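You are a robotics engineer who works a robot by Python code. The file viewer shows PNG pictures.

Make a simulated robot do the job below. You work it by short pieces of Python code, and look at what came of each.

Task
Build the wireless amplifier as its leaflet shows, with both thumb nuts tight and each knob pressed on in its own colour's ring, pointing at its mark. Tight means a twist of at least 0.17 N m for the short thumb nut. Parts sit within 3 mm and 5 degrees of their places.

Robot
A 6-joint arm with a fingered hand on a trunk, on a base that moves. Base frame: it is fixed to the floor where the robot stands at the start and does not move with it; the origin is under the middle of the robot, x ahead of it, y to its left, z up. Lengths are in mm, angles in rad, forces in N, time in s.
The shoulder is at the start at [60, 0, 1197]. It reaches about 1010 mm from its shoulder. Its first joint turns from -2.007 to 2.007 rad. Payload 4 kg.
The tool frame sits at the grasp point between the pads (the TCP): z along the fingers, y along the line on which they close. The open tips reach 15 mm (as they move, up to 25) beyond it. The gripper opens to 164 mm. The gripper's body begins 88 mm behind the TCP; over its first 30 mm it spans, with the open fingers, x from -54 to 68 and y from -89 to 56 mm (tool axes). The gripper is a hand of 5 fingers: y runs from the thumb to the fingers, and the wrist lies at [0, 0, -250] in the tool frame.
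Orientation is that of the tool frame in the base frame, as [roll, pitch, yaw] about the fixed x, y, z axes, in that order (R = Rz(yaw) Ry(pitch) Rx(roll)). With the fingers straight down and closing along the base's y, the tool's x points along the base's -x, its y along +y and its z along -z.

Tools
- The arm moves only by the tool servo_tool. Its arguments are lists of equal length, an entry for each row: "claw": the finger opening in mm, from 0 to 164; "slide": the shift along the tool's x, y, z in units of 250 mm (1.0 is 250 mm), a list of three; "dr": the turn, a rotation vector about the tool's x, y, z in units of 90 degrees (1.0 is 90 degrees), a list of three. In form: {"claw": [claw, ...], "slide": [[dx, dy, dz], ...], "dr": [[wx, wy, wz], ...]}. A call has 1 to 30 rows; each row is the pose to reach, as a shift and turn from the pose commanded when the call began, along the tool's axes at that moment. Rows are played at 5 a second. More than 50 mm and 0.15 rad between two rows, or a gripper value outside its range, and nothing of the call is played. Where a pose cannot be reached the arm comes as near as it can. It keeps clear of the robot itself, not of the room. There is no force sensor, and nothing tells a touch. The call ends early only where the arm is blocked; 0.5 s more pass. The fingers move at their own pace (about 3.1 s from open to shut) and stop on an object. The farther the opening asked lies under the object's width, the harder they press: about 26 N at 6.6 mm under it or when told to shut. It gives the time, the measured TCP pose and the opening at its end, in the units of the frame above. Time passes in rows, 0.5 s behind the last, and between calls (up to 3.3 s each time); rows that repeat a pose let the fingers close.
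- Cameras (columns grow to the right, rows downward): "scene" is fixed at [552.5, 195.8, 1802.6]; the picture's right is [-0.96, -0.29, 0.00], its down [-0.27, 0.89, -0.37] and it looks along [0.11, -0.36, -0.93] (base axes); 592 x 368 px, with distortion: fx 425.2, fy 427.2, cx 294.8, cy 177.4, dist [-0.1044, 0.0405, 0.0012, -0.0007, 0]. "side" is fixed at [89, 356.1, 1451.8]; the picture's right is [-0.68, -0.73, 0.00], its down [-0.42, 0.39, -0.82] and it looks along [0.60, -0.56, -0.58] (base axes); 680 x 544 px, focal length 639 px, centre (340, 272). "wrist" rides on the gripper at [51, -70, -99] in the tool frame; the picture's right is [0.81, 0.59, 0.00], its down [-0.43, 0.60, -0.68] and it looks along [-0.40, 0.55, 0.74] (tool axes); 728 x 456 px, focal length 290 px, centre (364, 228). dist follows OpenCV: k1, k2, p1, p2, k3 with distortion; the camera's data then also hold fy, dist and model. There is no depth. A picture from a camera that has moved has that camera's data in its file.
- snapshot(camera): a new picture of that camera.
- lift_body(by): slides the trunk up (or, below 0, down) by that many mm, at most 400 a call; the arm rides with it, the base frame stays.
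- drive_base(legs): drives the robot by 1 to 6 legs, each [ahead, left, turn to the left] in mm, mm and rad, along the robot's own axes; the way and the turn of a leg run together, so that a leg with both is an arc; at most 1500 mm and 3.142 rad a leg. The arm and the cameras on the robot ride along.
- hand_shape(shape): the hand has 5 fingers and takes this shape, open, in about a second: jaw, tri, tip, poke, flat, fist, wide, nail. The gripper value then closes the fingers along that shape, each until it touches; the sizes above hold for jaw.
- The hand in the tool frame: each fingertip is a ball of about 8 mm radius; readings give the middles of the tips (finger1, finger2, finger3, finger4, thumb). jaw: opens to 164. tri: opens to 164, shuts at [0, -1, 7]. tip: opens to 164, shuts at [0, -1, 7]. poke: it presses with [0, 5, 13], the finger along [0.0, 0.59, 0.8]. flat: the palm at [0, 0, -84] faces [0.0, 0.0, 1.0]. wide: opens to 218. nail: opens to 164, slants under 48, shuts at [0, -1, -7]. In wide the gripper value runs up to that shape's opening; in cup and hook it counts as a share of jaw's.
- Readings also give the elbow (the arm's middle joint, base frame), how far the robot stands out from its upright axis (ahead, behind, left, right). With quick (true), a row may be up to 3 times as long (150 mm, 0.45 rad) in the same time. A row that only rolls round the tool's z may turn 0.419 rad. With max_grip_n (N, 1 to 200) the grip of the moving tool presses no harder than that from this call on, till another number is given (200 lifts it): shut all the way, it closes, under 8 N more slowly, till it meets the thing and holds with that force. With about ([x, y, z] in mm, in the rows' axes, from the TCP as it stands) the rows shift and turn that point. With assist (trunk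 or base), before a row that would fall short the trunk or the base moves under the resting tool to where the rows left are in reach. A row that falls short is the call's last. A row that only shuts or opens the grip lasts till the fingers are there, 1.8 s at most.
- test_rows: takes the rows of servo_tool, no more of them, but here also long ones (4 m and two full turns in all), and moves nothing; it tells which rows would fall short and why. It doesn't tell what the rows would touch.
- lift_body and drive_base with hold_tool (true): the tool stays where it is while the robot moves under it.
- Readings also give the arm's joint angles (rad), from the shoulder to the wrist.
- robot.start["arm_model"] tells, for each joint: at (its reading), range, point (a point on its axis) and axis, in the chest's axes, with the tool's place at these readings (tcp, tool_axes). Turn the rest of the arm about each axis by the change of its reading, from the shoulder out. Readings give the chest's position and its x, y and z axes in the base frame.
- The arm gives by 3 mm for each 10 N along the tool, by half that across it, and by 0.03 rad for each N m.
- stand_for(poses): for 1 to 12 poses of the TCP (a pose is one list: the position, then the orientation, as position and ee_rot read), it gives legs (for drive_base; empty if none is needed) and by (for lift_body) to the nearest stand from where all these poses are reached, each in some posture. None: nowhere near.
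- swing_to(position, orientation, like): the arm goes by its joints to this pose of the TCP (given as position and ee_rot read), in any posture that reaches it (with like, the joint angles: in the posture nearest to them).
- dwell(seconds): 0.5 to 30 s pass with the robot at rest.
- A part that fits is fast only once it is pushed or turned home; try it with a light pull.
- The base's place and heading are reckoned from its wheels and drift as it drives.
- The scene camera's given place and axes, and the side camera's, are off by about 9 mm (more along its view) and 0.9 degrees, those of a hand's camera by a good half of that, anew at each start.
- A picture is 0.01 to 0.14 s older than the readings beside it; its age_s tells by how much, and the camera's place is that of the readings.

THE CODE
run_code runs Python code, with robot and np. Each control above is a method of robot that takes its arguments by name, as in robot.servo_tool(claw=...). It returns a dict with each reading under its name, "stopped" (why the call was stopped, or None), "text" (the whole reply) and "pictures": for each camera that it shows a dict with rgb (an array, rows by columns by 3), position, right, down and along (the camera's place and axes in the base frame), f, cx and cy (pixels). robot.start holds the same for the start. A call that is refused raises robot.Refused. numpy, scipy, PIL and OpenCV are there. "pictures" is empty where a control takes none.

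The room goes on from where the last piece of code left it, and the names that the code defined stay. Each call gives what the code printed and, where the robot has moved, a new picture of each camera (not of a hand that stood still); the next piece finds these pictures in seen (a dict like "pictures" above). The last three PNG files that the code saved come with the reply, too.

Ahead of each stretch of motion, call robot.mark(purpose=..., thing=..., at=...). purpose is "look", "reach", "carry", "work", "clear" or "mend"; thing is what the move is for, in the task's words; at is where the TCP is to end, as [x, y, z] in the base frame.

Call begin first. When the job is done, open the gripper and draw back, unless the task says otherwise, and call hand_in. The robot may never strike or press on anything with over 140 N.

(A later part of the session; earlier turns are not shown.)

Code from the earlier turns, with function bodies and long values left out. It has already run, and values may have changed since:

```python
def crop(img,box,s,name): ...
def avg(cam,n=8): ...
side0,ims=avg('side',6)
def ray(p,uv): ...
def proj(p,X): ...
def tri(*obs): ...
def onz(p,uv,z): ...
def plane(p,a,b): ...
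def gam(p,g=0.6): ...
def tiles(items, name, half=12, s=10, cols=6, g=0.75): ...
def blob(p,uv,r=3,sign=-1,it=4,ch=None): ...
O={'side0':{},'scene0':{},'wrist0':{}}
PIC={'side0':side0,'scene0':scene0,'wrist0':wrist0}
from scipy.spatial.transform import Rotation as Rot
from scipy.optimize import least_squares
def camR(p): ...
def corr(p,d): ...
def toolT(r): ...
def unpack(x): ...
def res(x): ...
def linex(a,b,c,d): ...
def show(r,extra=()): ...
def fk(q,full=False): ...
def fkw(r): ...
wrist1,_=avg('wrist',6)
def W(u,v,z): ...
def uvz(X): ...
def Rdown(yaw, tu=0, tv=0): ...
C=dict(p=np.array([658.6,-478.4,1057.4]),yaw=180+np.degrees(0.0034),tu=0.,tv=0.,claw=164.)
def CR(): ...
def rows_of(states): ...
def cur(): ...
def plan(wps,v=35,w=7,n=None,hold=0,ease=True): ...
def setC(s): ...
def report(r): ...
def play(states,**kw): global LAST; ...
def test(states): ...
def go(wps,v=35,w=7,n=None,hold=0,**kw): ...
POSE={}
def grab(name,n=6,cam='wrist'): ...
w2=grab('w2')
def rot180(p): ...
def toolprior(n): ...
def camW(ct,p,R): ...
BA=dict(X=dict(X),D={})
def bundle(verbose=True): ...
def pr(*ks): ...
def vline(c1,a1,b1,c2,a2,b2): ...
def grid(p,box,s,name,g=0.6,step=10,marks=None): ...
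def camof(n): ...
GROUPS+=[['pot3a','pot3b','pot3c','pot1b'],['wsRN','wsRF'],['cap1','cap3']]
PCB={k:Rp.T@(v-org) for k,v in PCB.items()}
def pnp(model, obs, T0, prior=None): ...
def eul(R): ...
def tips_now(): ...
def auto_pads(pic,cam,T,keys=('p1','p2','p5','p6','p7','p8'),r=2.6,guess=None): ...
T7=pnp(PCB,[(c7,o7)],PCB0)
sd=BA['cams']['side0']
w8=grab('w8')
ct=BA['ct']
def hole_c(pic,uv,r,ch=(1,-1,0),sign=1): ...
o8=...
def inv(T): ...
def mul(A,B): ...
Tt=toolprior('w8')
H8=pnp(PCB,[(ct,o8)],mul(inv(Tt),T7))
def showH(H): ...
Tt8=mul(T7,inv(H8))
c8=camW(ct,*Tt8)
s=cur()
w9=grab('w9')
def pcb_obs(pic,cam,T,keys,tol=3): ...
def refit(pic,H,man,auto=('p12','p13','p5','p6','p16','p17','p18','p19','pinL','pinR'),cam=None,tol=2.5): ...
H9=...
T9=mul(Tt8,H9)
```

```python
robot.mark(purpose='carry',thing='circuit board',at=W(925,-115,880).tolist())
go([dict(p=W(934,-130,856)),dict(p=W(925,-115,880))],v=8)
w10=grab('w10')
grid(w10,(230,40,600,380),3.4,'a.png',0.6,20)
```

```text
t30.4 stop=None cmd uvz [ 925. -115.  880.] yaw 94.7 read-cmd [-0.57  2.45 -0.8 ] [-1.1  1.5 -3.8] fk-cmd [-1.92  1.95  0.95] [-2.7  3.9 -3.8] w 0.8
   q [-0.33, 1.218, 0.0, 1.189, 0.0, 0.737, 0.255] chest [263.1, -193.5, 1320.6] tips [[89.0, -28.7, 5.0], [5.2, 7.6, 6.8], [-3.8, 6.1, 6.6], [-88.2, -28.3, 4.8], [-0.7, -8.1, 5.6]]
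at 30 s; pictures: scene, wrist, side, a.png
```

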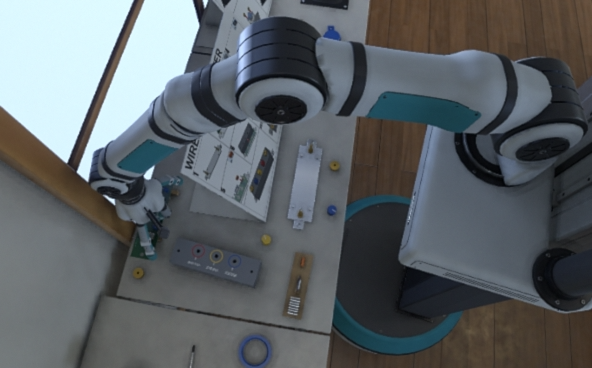

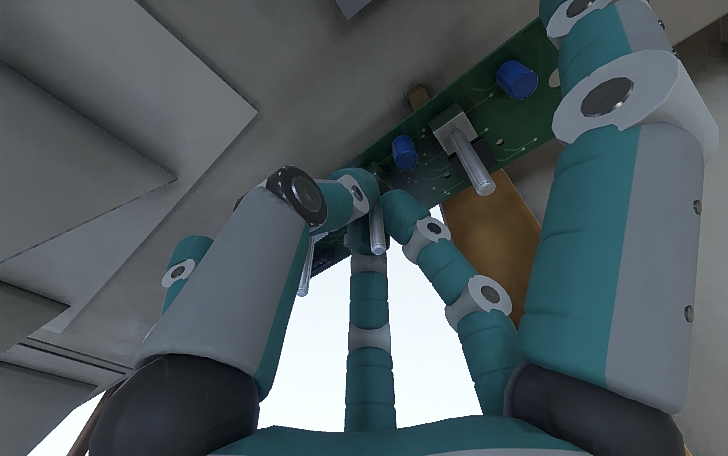

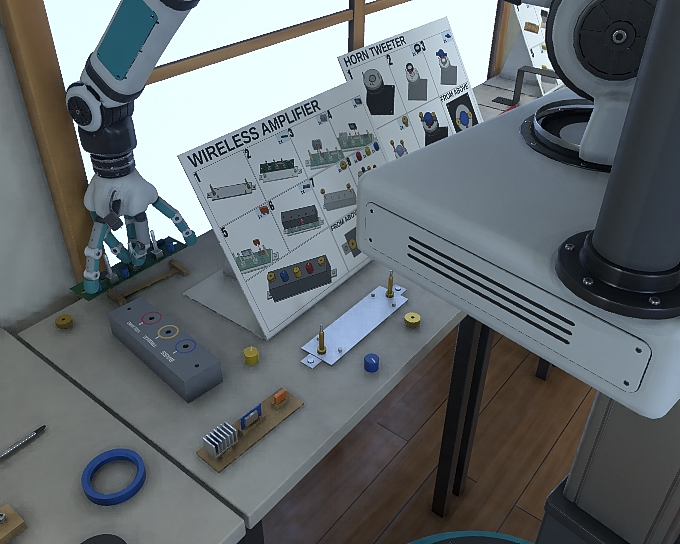

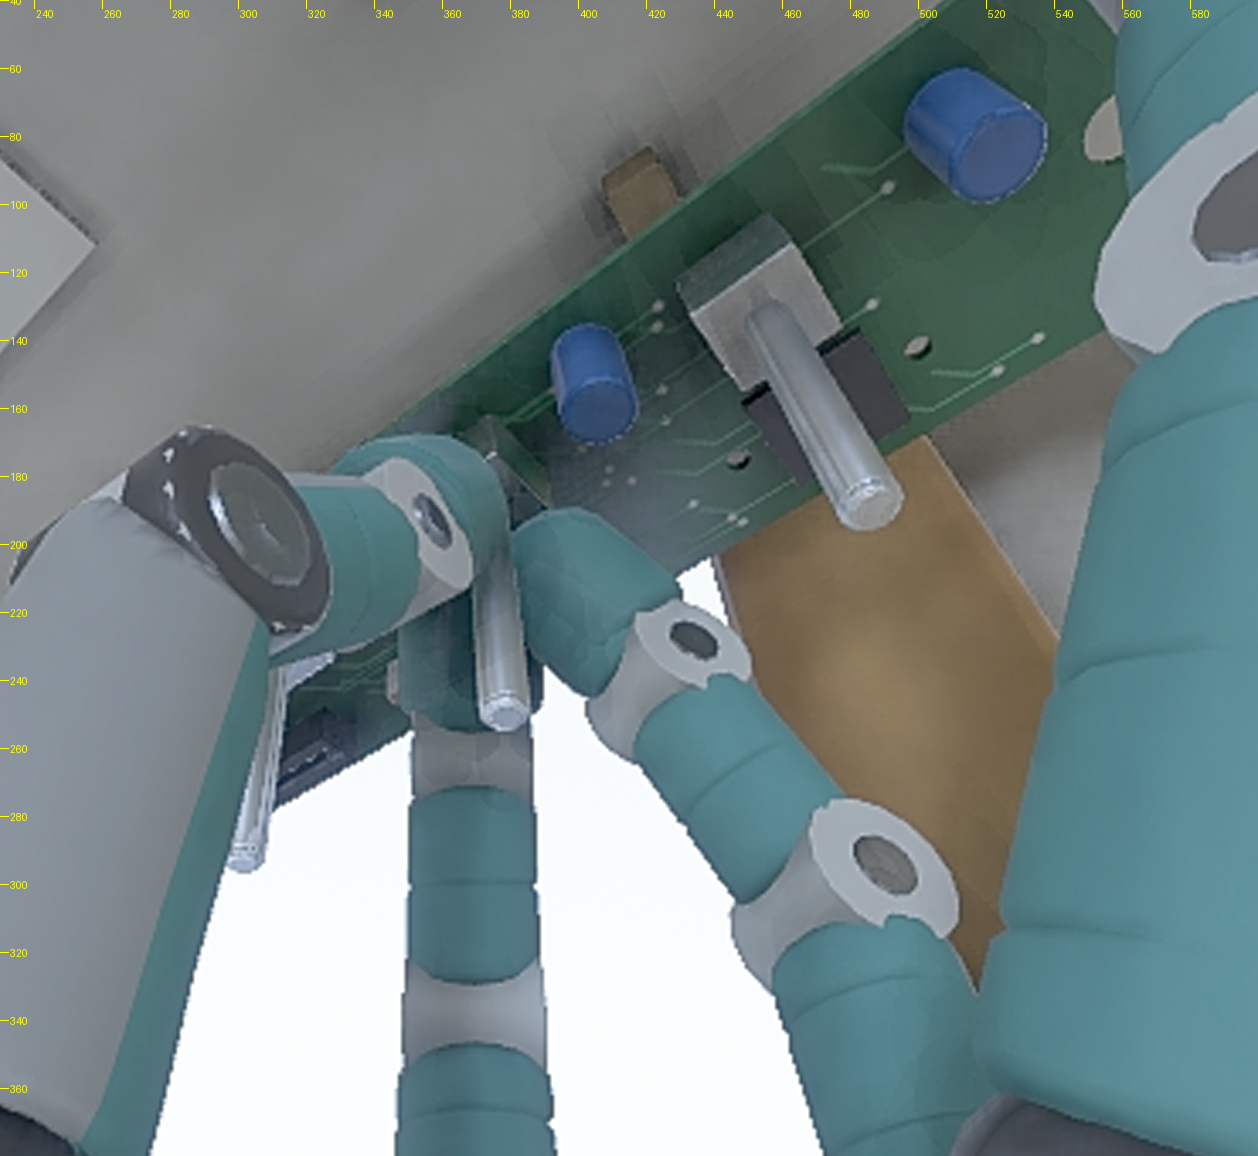

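```python
print(tips_now())
H10,o10=refit(w10,H9,dict(shaft1=(486.3,188.5),shaft2=(378.4,249.5),shaft3=(302,292.7),p16=blob(w10,(491,95),2.3,1),p18=blob(w10,(535.3,139.3),2.3,1),p12=blob(w10,(423.4,129.8),2.3,1),p5=blob(w10,(433.8,188),2.3,1)),auto=('p13','p6','p17','p19','p11','p8'))
showH(H10)
```

```text
[[ 89.88 -29.74   6.  ]
 [  7.54   7.64   8.  ]
 [ -3.17   3.75   8.  ]
 [-86.75 -29.21   6.  ]
 [  0.88  -8.96   7.  ]]
pnp res [ 0.1  0.2 -0.1 -0.4 -0.   0.2 -0.1  0.1  0.  -0.   0.1 -0.   0.2 -0.1]
['p13', 'p6', 'p17', 'p19', 'p11', 'p8', 'shaft1', 'shaft2', 'shaft3', 'p16', 'p18', 'p12', 'p5']
pnp res [-0.  -0.1 -0.  -0.1 -0.   0.1 -0.2  0.   0.2 -0.3  0.3 -0.1  0.   0.2 -0.1 -0.3 -0.1  0.3 -0.2  0.1 -0.   0.   0.   0.1  0.2 -0. ]
board in tool [ 2.65 12.6  30.33] [ 1.78 -0.64 -3.37] shaft at tips [1.75 1.54 6.02]
at 30 s; pictures: scene, wrist, side
```

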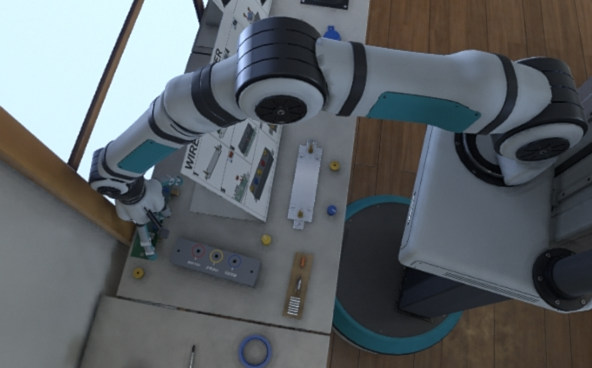

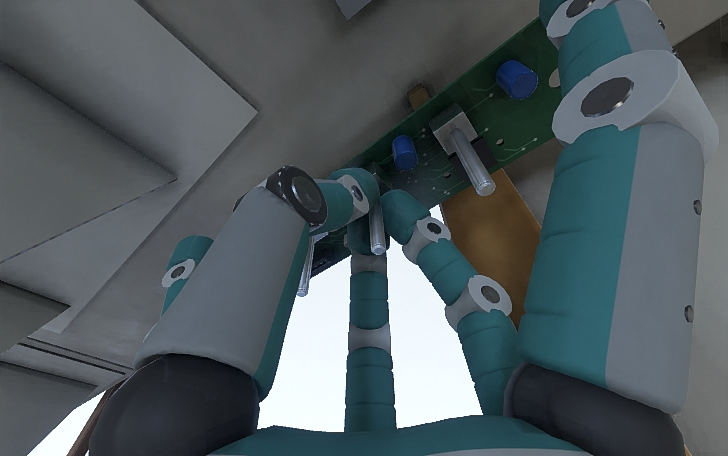

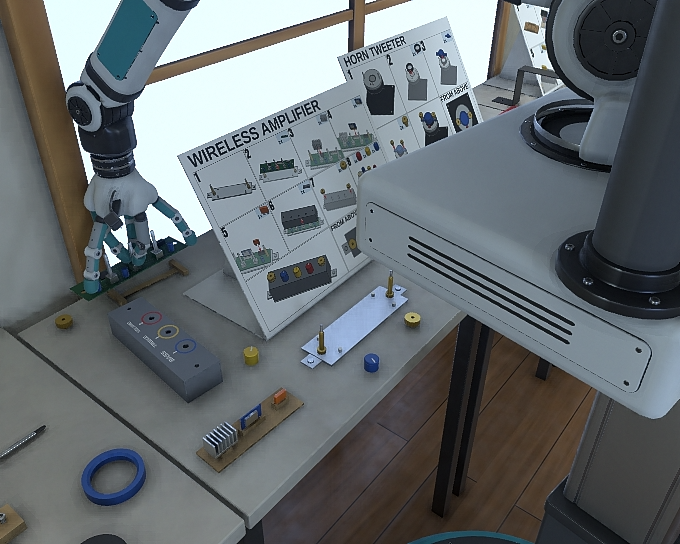

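```python
robot.mark(purpose='carry',thing='circuit board',at=W(588,-282,903).tolist())
st=plan([dict(p=W(890,-40,912)),dict(p=W(795,-10,935)),dict(p=W(665,-45,960)),dict(p=W(605,-190,980)),dict(p=W(588,-282,988),yaw=95.4)],v=26)
print(len(st)); test(st)
play(st)
r=robot.lift_body(by=-85); C['p']=C['p']+[0,0,-85]; LAST=r; report(r)
w11=grab('w11')
grid(w11,(230,0,600,340),3.4,'a.png',0.7,20)
```

```text
25
every row is in reach
fingertips at the last pose, as now bent (base frame): [[584.0, -110.0, 983.0], [628.0, -190.0, 981.0], [626.0, -200.0, 981.0], [601.0, -287.0, 983.0], [613.0, -197.0, 982.0]]
t36.0 stop=None cmd uvz [ 588. -282.  988.] yaw 95.4 read-cmd [-0.25  1.98  1.1 ] [-1.1  1.5 -6. ] fk-cmd [-0.92  1.28  0.34] [-1.7  1.7 -6.1] w 0.3
   q [0.009, 0.417, 0.0, 2.517, -0.003, 0.209, -0.091] chest [261.8, -194.3, 1318.9] tips [[89.0, -28.7, 5.0], [6.8, 7.1, 6.2], [-3.8, 6.1, 6.6], [-88.5, -27.1, 5.7], [-0.7, -8.1, 5.6]]
t37.6 stop=None cmd uvz [ 588. -282.  903.] yaw 95.4 read-cmd [0.37 1.38 1.2 ] [-1.1  1.5 -6. ] fk-cmd [-0.75 -0.05  1.48] [-2.1  2.6 -4.1] w 0.3
   q [0.007, 0.421, 0.0, 2.517, -0.005, 0.206, -0.089] chest [262.7, -196.1, 1236.2] tips [[89.0, -28.7, 5.0], [6.8, 7.1, 6.2], [-3.8, 6.1, 6.6], [-88.5, -27.1, 5.7], [-0.7, -8.1, 5.6]]
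at 38 s; pictures: scene, wrist, side, a.png
```

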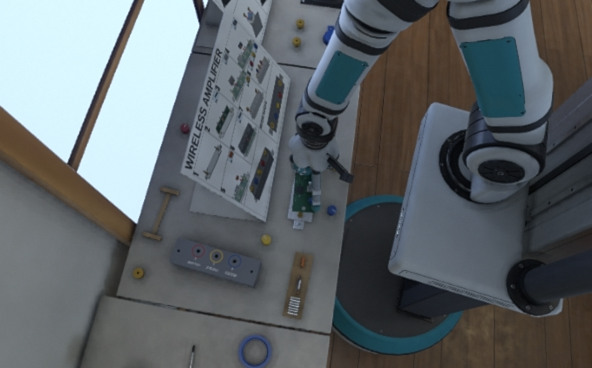

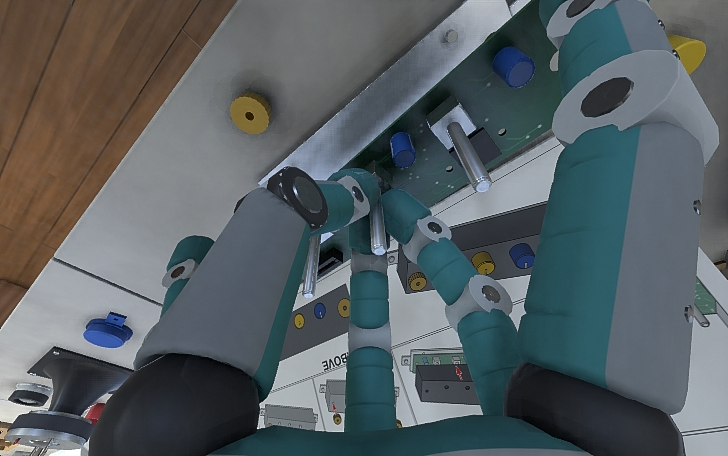

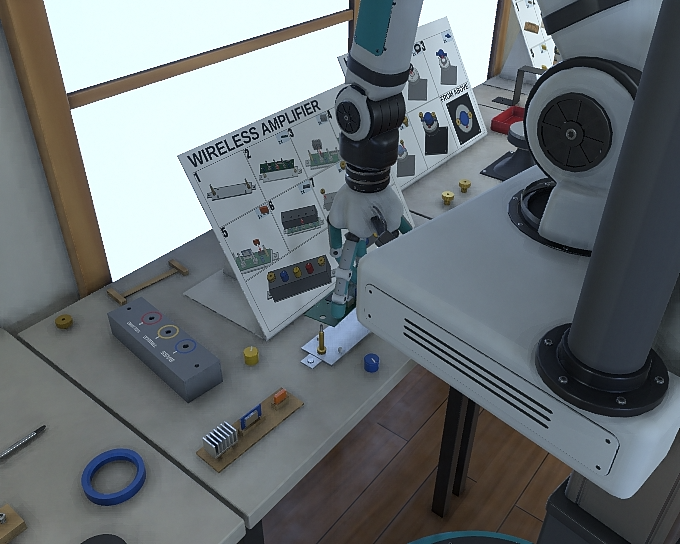

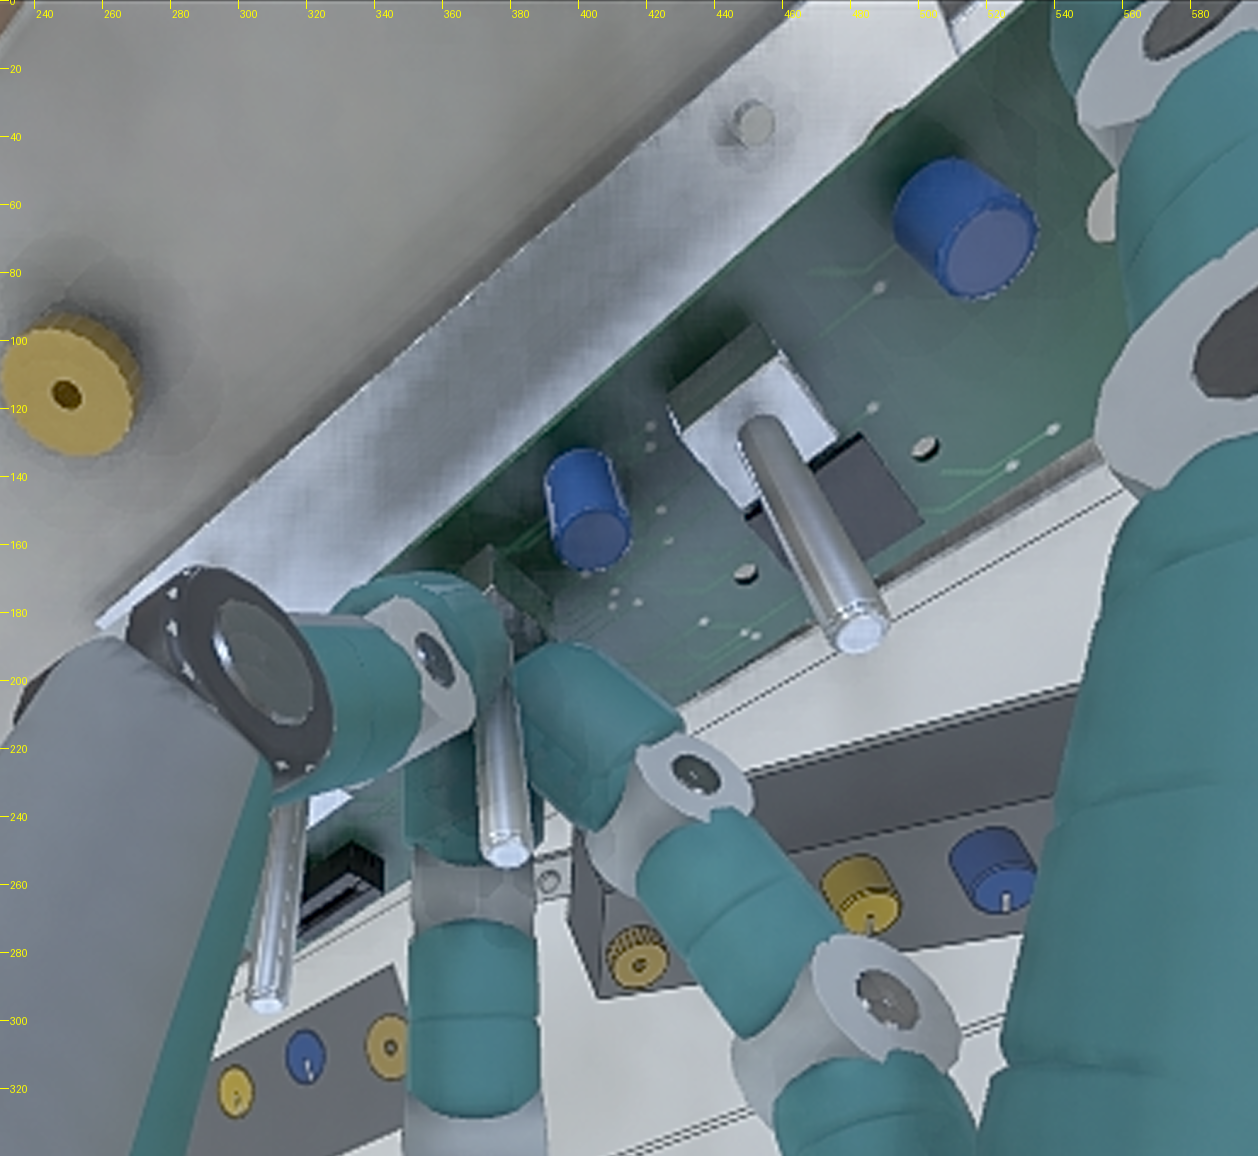

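```python
H11,o11=refit(w11,H10,dict(shaft1=(483.3,185.9),shaft2=(379.4,250.7),shaft3=(308.6,294.8),p16=blob(w11,(488.6,84.4),2.3,1),p18=blob(w11,(539.5,126),2.3,1),p12=blob(w11,(421.3,125.4),2.3,1),p5=blob(w11,(437,182.7),2.3,1)),auto=('p13','p6','p17','p19','p11','p8','p7'))
showH(H11)
O['w11']=dict(nutA=blob(w11,(249.5,116),6),plFR=(257.7,184.3),studNR=(451.8,35.6),lfA=(344.8,307.8),lfB=(417.8,283.5),lfS=(391.2,259),lfC=(459.3,371),)
O['w11'].pop('lfC')
O['w2'].update(studNR=(353.3,74.2),studNL=(384.3,118),studFL=(271.7,197.6),lfA=(288.6,287),lfB=(344,264.8),lfS=(326.5,246),lfT=(300,281.5))
O['wrist1'].update(studNR=(516.7,233),studNL=(494,246),studFL=(448.3,200),studFR=(473.8,184),lfA=(381.9,226.6),lfB=(415.8,258.3),lfS=(415.5,237),lfT=(390.8,233.2),lfD=(309.3,171.3))
O['side0'].update(studNR=(340,349.6),studFL=(373,294.5),studFR=(393.8,304.5),lfA=(352.5,244),lfB=(321.3,261.3),lfD=(394.3,214))
O['wrist0'].update(lfD=(42,168),studFR=(243.3,179.7),studNR=(319.7,232.3),studNL=(304,243.7),studFL=(229,196.3))
new=['studNR','studNL','studFL','studFR','lfA','lfB','lfS','lfT','lfD']
tiles([(n[-2:]+k,PIC[n],O[n][k]) for n in ('w11','w2','wrist1','side0','wrist0') for k in O[n] if k in new or (n=='w11')],'a.png',half=8,s=11,cols=8,g=0.9)
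```

```text
pnp res [ 0.1 -0.  -0.3 -0.2  0.2  0.3  0.2  0.1  0.   0.1 -0.2  0.1 -0.1 -0.3]
['p13', 'p6', 'p17', 'p19', 'p11', 'p8', 'p7', 'shaft1', 'shaft2', 'shaft3', 'p16', 'p18', 'p12', 'p5']
pnp res [-0.   0.1  0.  -0.1  0.2  0.2 -0.   0.1 -0.1 -0.3  0.  -0.1  0.  -0.   0.  -0.1 -0.3 -0.2  0.3  0.4  0.1  0.1  0.1  0.1 -0.2  0.1 -0.  -0.2]
board in tool [ 4.55 11.88 30.29] [ 3.04  0.85 -7.83] shaft at tips [2.23 1.53 5.75]
at 38 s; pictures: a.png
```

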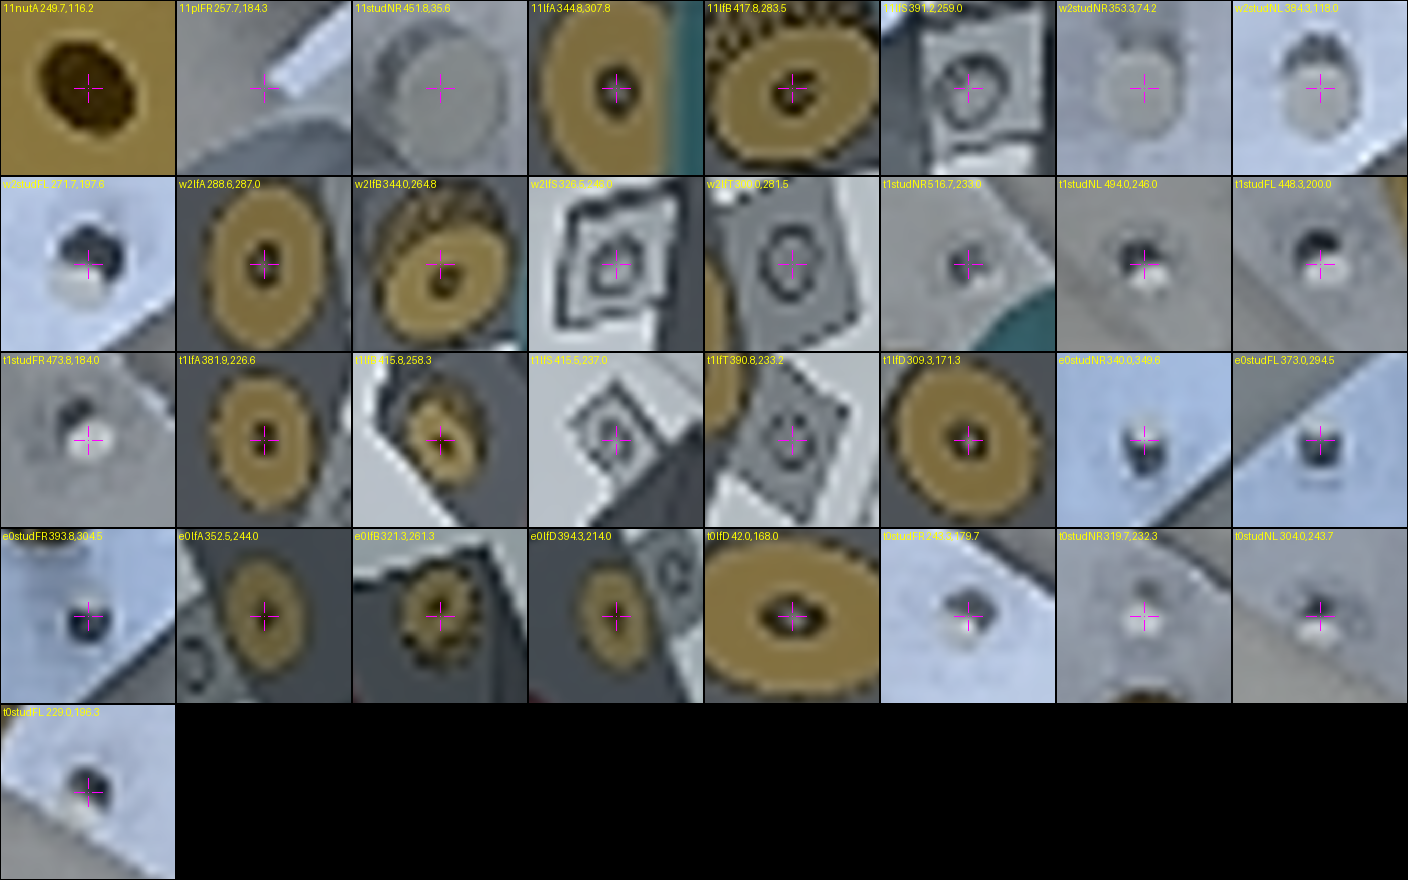

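```python
O['w11'].update(plFR=(257.5,183.7),studNR=(452.6,36.4),lfA=(344.9,308.0),lfB=(417.9,283.7),lfS=(391.4,259.2))
O['w2'].update(studNR=(353.2,74.8),studNL=(384.3,119.2),studFL=(270.7,199.4),lfA=(288.7,287),lfB=(344.2,266.2),lfS=(326.4,246.3),lfT=(299.8,281.5))
O['wrist1'].update(studNR=(517.6,234),studNL=(494.6,247),studFL=(448.7,200.8),studFR=(474,184.2),lfB=(415.7,258.4),lfS=(415.4,237),lfT=(390.8,233.3),lfD=(309.3,171.4))
O['side0'].update(studNR=(340,348.5),studFL=(373,293.6),studFR=(393.8,303.3),lfA=(352.6,244),lfB=(321.3,261),lfD=(394.2,214.2))
O['wrist0'].update(studFR=(242.4,181.1),studNR=(319.7,232.7),studNL=(303.7,244.9),studFL=(228.2,197.7))
GROUPS+=[['studNR','studNL','studFL','studFR']]
POSE['w11']['sp']=1.2
bundle(); pr(*new,'postN','postF','plNL','plNR','plFL','plFR','nutA','tabBL')
grid(w2,(370,60,410,115),20,'a.png',0.9,5)
grid(wrist1,(440,170,480,215),20,'b.png',0.9,5)
grid(side0,(305,318,340,362),20,'c.png',0.9,5)
```

```text
cost 79.0 n 520 246 outliers [('side0', 'pcbLN', array([ 0.8, -0. ])), ('scene0', 'hol1', array([-0.4,  1.1])), ('wrist0', 'tabBL', array([ 3.9, -1.4])), ('wrist1', 'plNL', array([-2.3,  0.3]))]
he [-2.8   1.39  4.26  0.67 -0.96 -1.51] +- [0.63 0.7  1.11 1.36 1.66 1.97] cam in tool [ 46.44 -68.09 -96.81]
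wrist0 true-cmd [-0.18 -0.83 -0.21] [-0.5  1.1  3. ] dev [-0.6 -0.9 -0.1 -0.1  0.7  3.1]
wrist1 true-cmd [ 0.39  0.42 -0.5 ] [-1.   1.2 -0.3] dev [ 0.4 -0.2 -0.2 -0.7 -0.3 -1. ]
w2 true-cmd [-0.26  1.01  0.01] [-0.   2.   2.3] dev [ 0.1  0.4  0.2 -0.2 -0.3  0.6]
w3 true-cmd [-0.23  0.81 -0.66] [-1.6  3.4  2.1] dev [ 0.2  0.5  0.6 -0.3 -0.1 -0.5]
w4 true-cmd [-0.78  0.35 -0.57] [ 0.7  2.2 -2. ] dev [-0.4 -0.4 -0.3  0.3 -0.3  0.7]
w5 true-cmd [-0.99  0.88  0.19] [-1.7  3.1 -0.3] dev [-0.2 -0.5 -0.1 -0.5  0.1  0.1]
w11 true-cmd [-0.09  1.87  1.39] [-1.6  1.8 -5.1] dev [-0.1  1.3  0.2  0.4 -0.  -0.1]
studNR [ 577.45 -211.48  808.1 ]
studNL [ 619.31 -210.96  808.17]
studFL [ 620.96 -350.59  808.16]
studFR [ 579.49 -351.12  808.19]
lfA [ 707.73 -404.64  842.67]
lfB [ 709.74 -322.55  849.81]
lfS [ 694.97 -337.73  823.89]
lfT [ 707.05 -385.8   843.31]
lfD [ 711.5  -535.57  843.  ]
postN [ 598.37 -193.53  854.2 ]
postF [ 600.6  -370.16  854.08]
plNL [ 627.52 -180.08  802.11]
plNR [ 568.57 -180.82  802.14]
plFL [ 630.22 -381.59  802.08]
plFR [ 571.36 -382.24  802.12]
nutA [ 533.11 -335.69  812.58]
tabBL [987.96  72.14 799.24]
at 38 s; pictures: a.png, b.png, c.png
```

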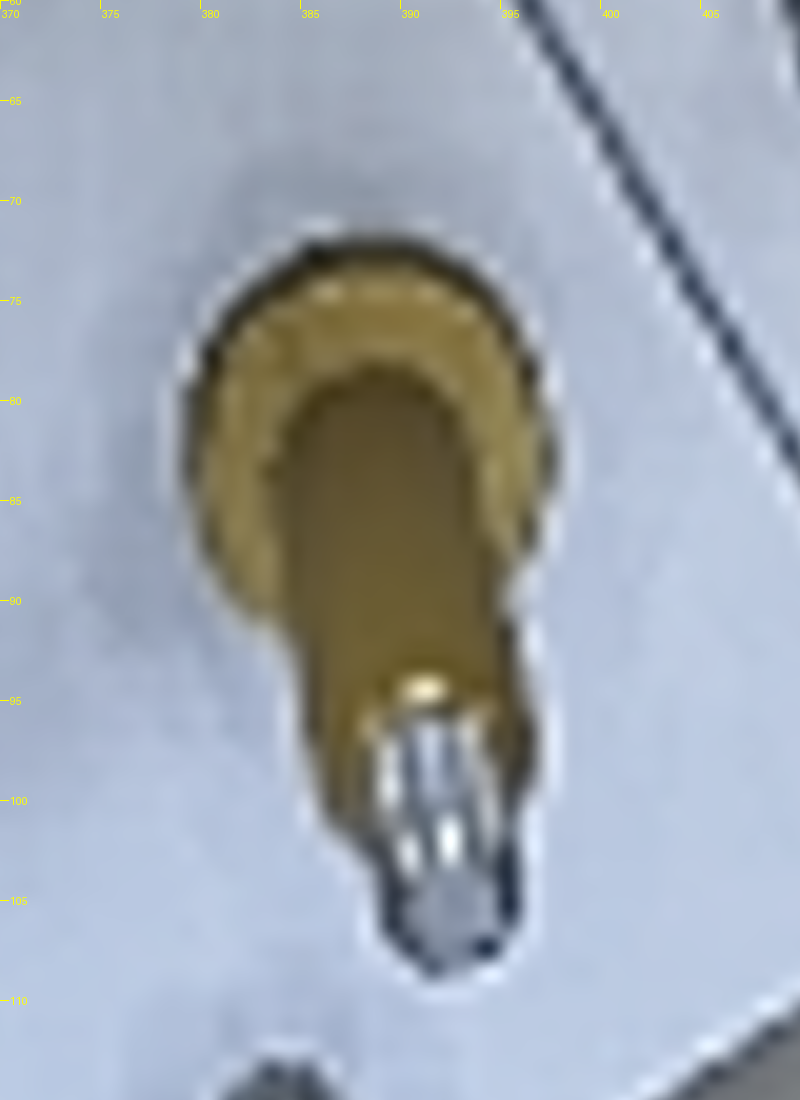

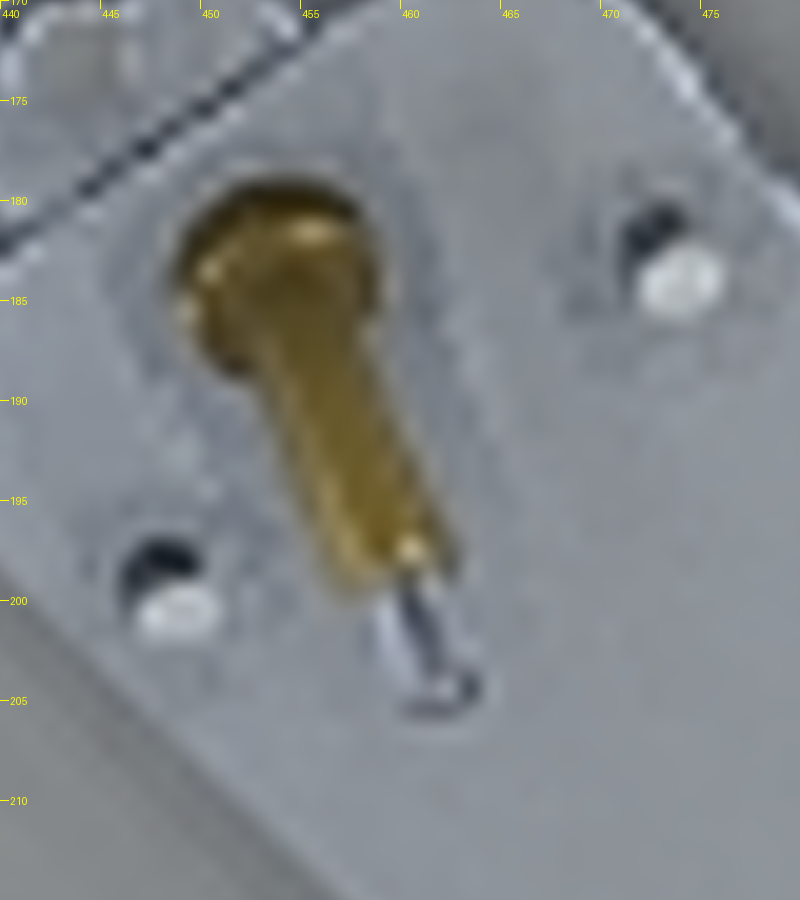

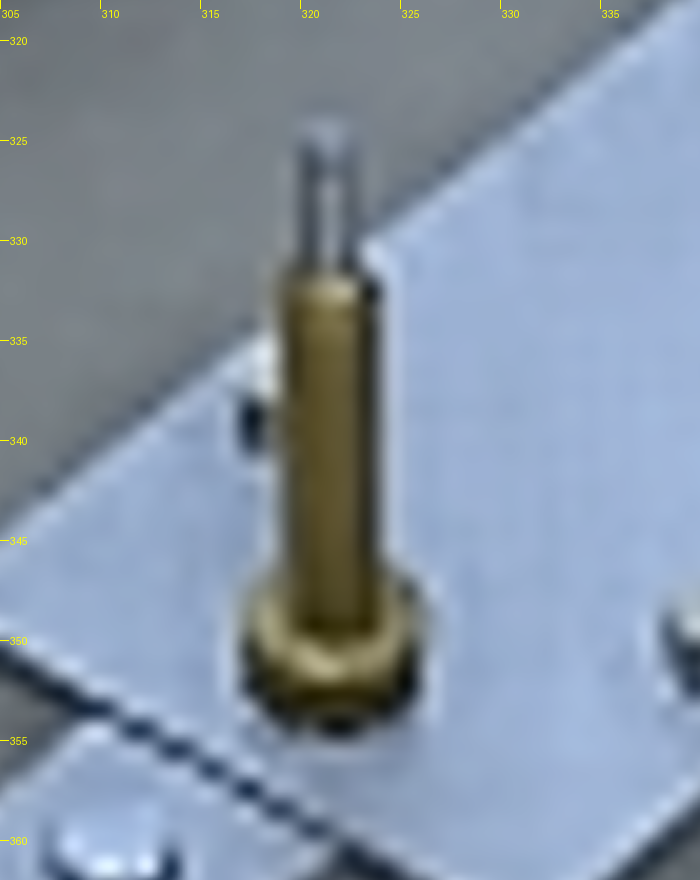

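```python
def state_for(Ttrue_des,Ttrue_now,claw=None):
    # command that gives the wanted true tool pose, keeping the present true-minus-commanded error
    dp=Ttrue_now[0]-C['p']; dR=Ttrue_now[1]@CR().T
    Rc=dR.T@Ttrue_des[1]
    s=least_squares(lambda x:Rot.from_matrix(Rdown(*x)@Rc.T).as_rotvec(),[C['yaw'],C['tu'],C['tv']]).x
    return dict(p=Ttrue_des[0]-dp,yaw=s[0],tu=s[1],tv=s[2])
def plate_frame():
    X=BA['X']; c=np.mean([X[k] for k in ('postN','postF','postN','postF','studNR','studNL','studFL','studFR')],0)
    e=(X['postN']-X['postF'])*2+(X['plNL']+X['plNR']-X['plFL']-X['plFR'])/2+(X['studNL']+X['studNR']-X['studFL']-X['studFR'])/2
    e[2]=0; e/=np.linalg.norm(e); c[2]=np.mean([X[k][2] for k in ('studNR','studNL','studFL','studFR')])+1.6
    return c,np.array([np.cross(e,[0,0,1]),e,[0,0,1]]).T
PF=plate_frame(); print(uvz(PF[0]),eul(PF[1]))
def inPF(Y): return PF[1].T@(Y-PF[0])
def atPF(x,y,z): return PF[0]+PF[1]@np.array([x,y,z],float)
for k in ('postN','postF','studNR','studNL','studFL','studFR'): print(k,inPF(BA['X'][k]))
Tn=BA['T']['w11']; Tb=mul(Tn,H11); print('board now',inPF(Tb[0]),eul(Tb[1]))
wp=state_for(mul((atPF(0,0,49.2),PF[1]),inv(H11)),Tn); print(wp,uvz(wp['p']))
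robot.mark(purpose='carry',thing='circuit board',at=wp['p'].tolist())
go([wp],v=4,w=1.5)
w12=grab('w12')
grid(w12,(230,0,600,340),3.4,'a.png',0.7,20)
```

```text
[ 599.39 -281.44  809.76] [0.   0.   0.75]
postN [ 0.12 87.92 44.44]
postF [  0.05 -88.73  44.33]
studNR [-21.03  70.24  -1.66]
studNL [20.83 70.21 -1.58]
studFL [ 20.66 -69.43  -1.6 ]
studFR [-20.81 -69.41  -1.56]
board now [ 0.62  5.21 64.32] [0.78 3.16 4.98]
{'p': array([ 619.63, -201.66,  887.19]), 'yaw': np.float64(91.1818855808797), 'tu': np.float64(3.1662055773915307), 'tv': np.float64(-0.7175944386055645)} [ 585.54 -285.93  887.19]
t39.5 stop=None cmd uvz [ 585.54 -285.93  887.19] yaw 91.2 read-cmd [ 0.04  1.26 -1.89] [-3.2  2.7  1.7] fk-cmd [-0.15  0.15  0.87] [-2.   2.1  1.3] w 0.4
   q [0.017, 0.468, 0.0, 2.546, -0.066, 0.073, 0.03] chest [262.8, -196.1, 1236.2] tips [[89.0, -28.7, 5.0], [5.8, 7.6, 6.6], [-3.8, 6.1, 6.6], [-88.5, -27.1, 5.7], [-0.7, -8.1, 5.6]]
at 40 s; pictures: scene, wrist, side, a.png
```

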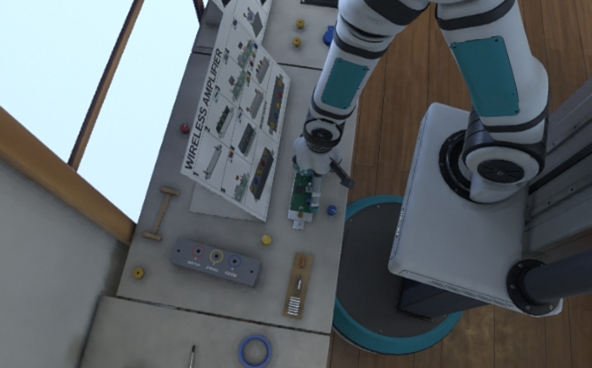

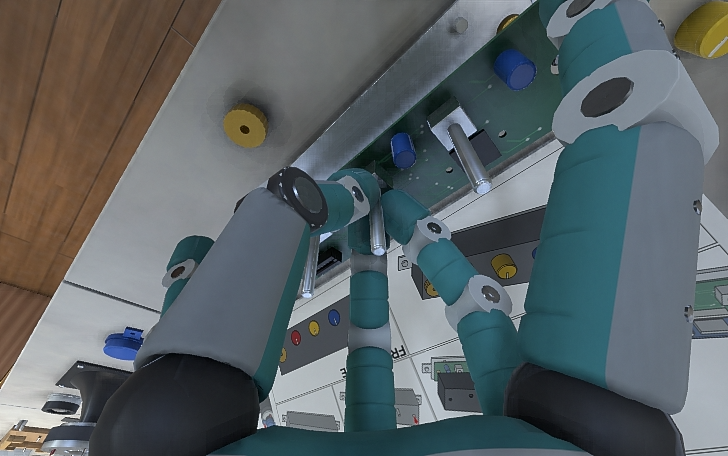

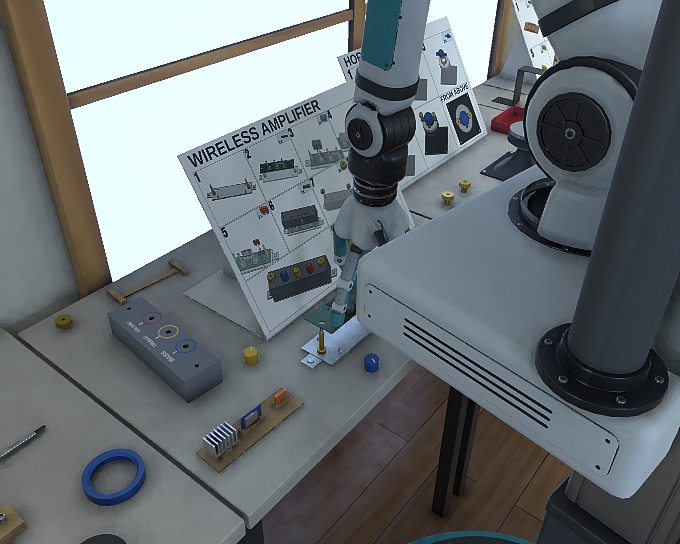

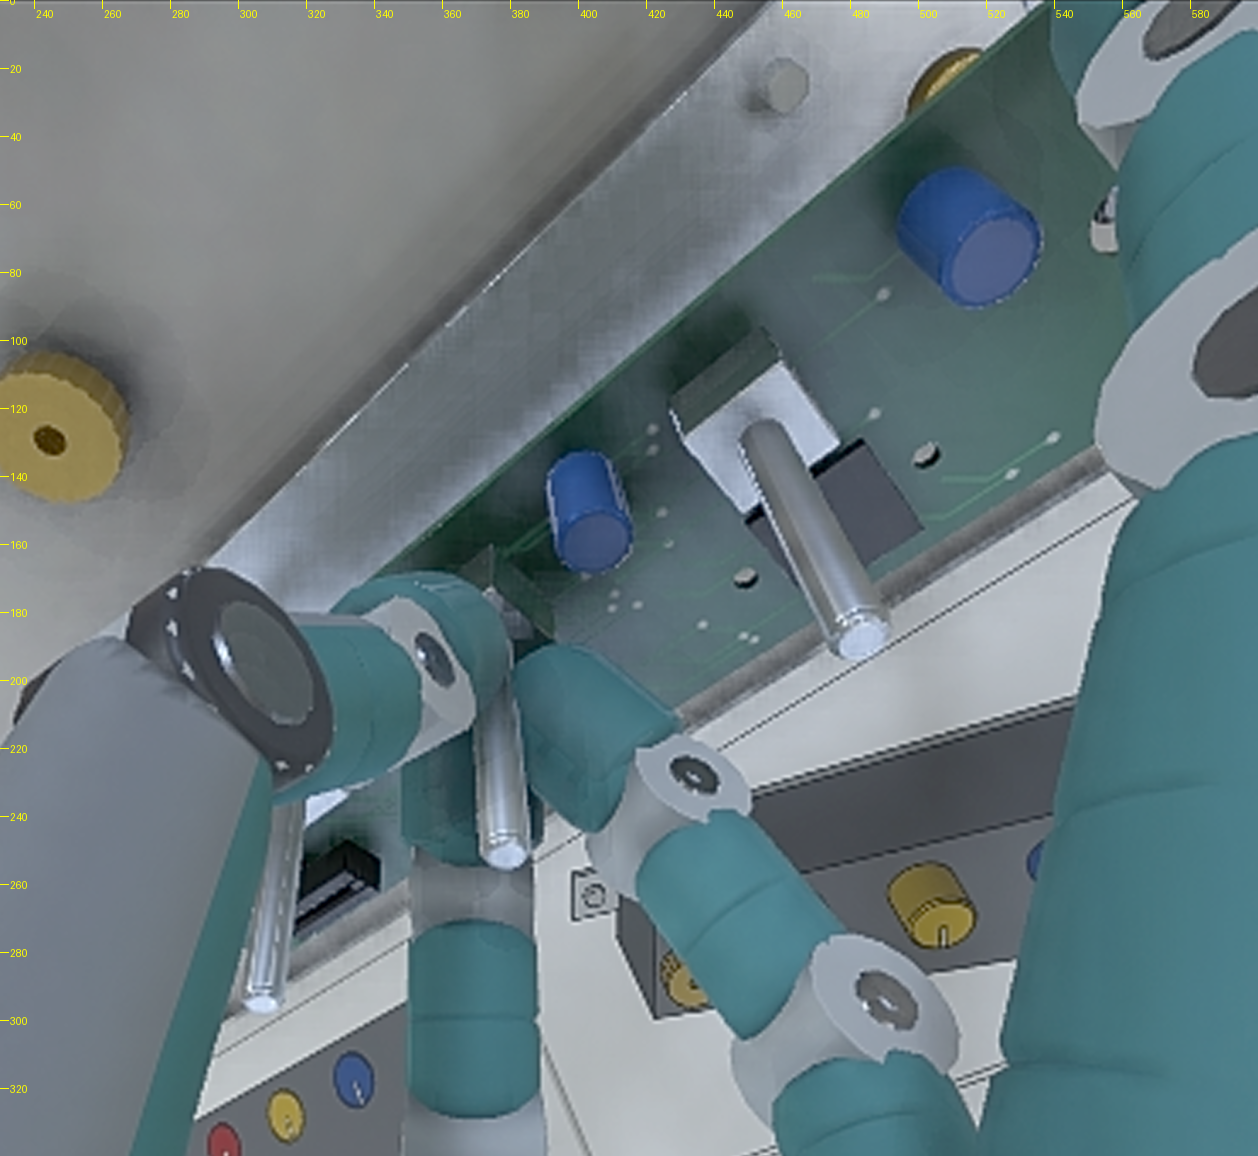

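```python
def toolfit(n,obs,sp=1.0,sr=2.0,s=0.35):
    p0,R0=toolprior(n)
    def T(x): return p0+x[:3],Rot.from_rotvec(x[3:]/1000).as_matrix()@R0
    def f(x):
        c=camW(BA['ct'],*T(x))
        return np.r_[(np.atleast_2d(proj(c,[BA['X'][k] if k in BA['X'] else LM[k] for k in obs]))-np.array(list(obs.values()))).ravel()/s,x[:3]/sp,x[3:]/sr]
    so=least_squares(f,np.zeros(6),loss='soft_l1',f_scale=2); Tt=T(so.x)
    print('toolfit px',(so.fun[:-6]*s).round(1),'true-cmd',uvz(Tt[0]-POSE[n]['cmd'][:3]),(Rot.from_matrix(Tt[1]@Rdown(*POSE[n]['cmd'][3:6]).T).as_rotvec()*1000).round(1))
    return Tt
LM={}
H12,o12=refit(w12,H11,dict(shaft1=(484,187),shaft2=(378.4,251),shaft3=(306.9,294.5),p16=blob(w12,(489.6,86.5),2.3,1),p18=blob(w12,(539.5,128.6),2.3,1),p12=blob(w12,(421.8,126),2.3,1),p5=blob(w12,(436.6,183.6),2.3,1)),auto=('p13','p6','p17','p19','p11','p8','p7'))
showH(H12)
ob=dict(nutA=blob(w12,(244.6,129.4),6.5),studNR=(461.4,25.2),lfS=(404.7,263.5))
Tn=toolfit('w12',ob); Tb=mul(Tn,H12); print('board now',inPF(Tb[0]),eul(Tb[1]))
for k in ('pcb_h1','pcb_h2'): print(k,inPF(Tb[0]+Tb[1]@PCB[k]))
c=camW(BA['ct'],*Tn)
def circ(c3,R,r,n=40): a=np.linspace(0,2*np.pi,n); return c3+np.outer(np.cos(a),R[:,0])*r+np.outer(np.sin(a),R[:,1])*r
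I3=np.eye(3)
grid(w12,(440,0,590,100),9,'a.png',0.8,10,[proj(c,circ(BA['X']['postN'],I3,2)),proj(c,circ(Tb[0]+Tb[1]@PCB['pcb_h1'],Tb[1],4.4)),proj(c,circ(atPF(0,88,-1.6),I3,6)),proj(c,circ(BA['X']['studNR'],I3,2.5))])
s12=grab('side12',3,'side'); grid(s12,(295,290,365,370),12,'b.png',0.7,10,[proj(sd,BA['X']['postN']),proj(sd,circ(Tb[0]+Tb[1]@PCB['pcb_h1'],Tb[1],4.4))]+[proj(sd,Tb[0]+Tb[1]@PCB[k]) for k in ('pcbLN','pcbLF')])
```

```text
pnp res [-0.1  0.1  0.  -0.3  0.1  0.3  0.2 -0.1  0.   0.2 -0.1 -0.1 -0.1 -0.1]
['p13', 'p6', 'p17', 'p19', 'p11', 'p8', 'p7', 'shaft1', 'shaft2', 'shaft3', 'p16', 'p18', 'p12', 'p5']
pnp res [-0.2 -0.1  0.  -0.1  0.1  0.2  0.   0.1 -0.1 -0.3 -0.   0.1 -0.1 -0.2 -0.1  0.   0.  -0.3  0.2  0.4  0.1 -0.1  0.1  0.2 -0.1  0.   0.  -0.1]
board in tool [ 4.48 11.68 30.  ] [ 2.77  0.88 -7.05] shaft at tips [2.27 1.19 5.52]
toolfit px [-0.2  0.   0.2  0.   0.  -0.1] true-cmd [-0.17  1.89  0.87] [-2.   3.5  1.8]
board now [-0.37  0.07 48.93] [ 0.06 -0.18  0.36]
pcb_h1 [ 0.22 87.84 49.01]
pcb_h2 [ -0.96 -87.7   48.84]
at 40 s; pictures: a.png, b.png
```

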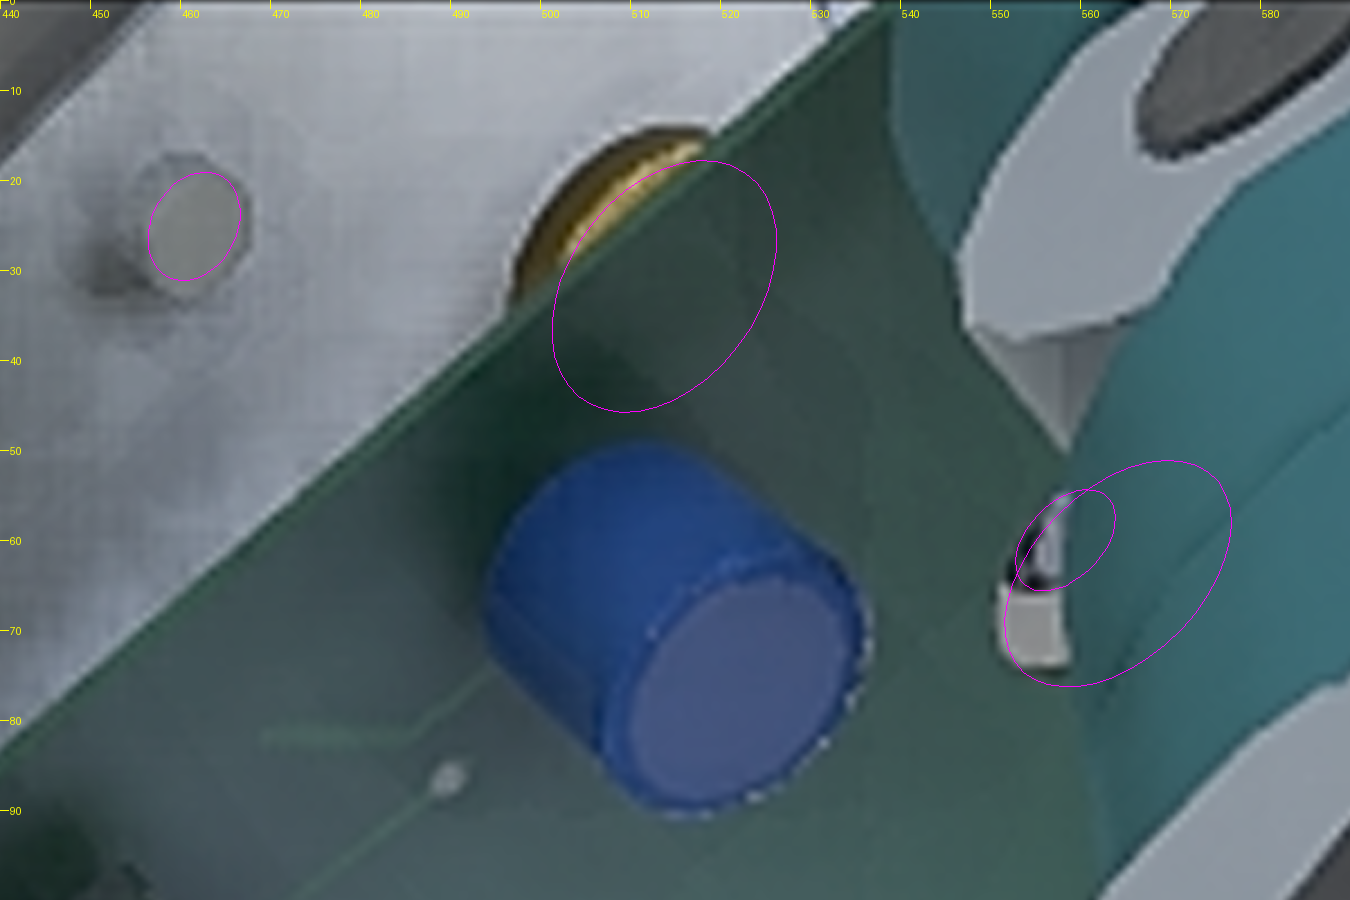

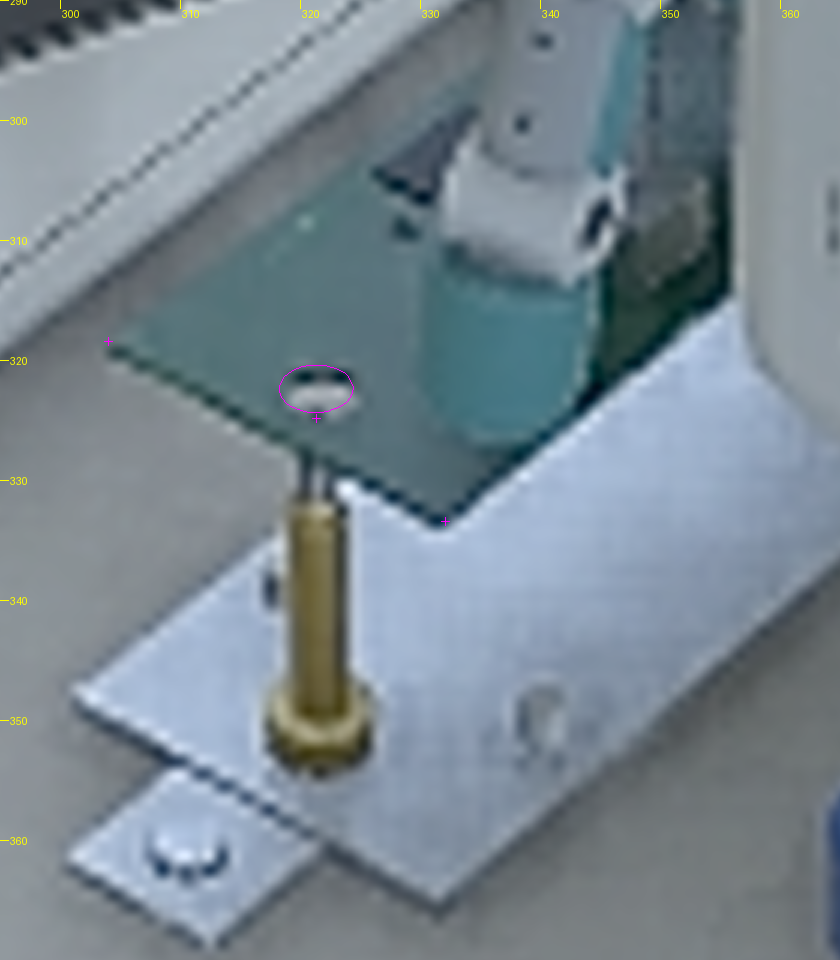

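```python
robot.mark(purpose='carry',thing='circuit board',at=(C['p']+[0,0,-49]).tolist())
wp=state_for(mul((atPF(0,-0.2,46.5),PF[1]),inv(H12)),Tn); wp['tu']=C['tu']; wp['tv']=C['tv']
wp['p']=C['p']+PF[1]@np.array([0.35,-0.2,-2.5]); wp['yaw']=C['yaw']+0.4
go([wp,dict(d=[0,0,-20.5])],v=3,w=1)
w13=grab('w13'); s13=grab('side13',3,'side')
grid(w13,(230,0,600,340),3.4,'a.png',0.7,20)
grid(s13,(295,290,365,370),12,'b.png',0.7,10)
```

```text
t42.8 stop=None cmd uvz [ 585.89 -286.13  864.19] yaw 91.6 read-cmd [-0.4   1.57  0.71] [ 3.1  4.8 -4.3] fk-cmd [-0.87  0.49  0.35] [ 1.4  3.2 -3.4] w 0.3
   q [0.019, 0.557, 0.0, 2.522, -0.192, 0.009, 0.152] chest [263.0, -196.2, 1236.2] tips [[89.0, -28.7, 5.0], [5.8, 7.6, 6.6], [-3.8, 6.1, 6.6], [-88.5, -27.1, 5.7], [-0.7, -8.1, 5.6]]
at 43 s; pictures: scene, wrist, side, a.png, b.png
```

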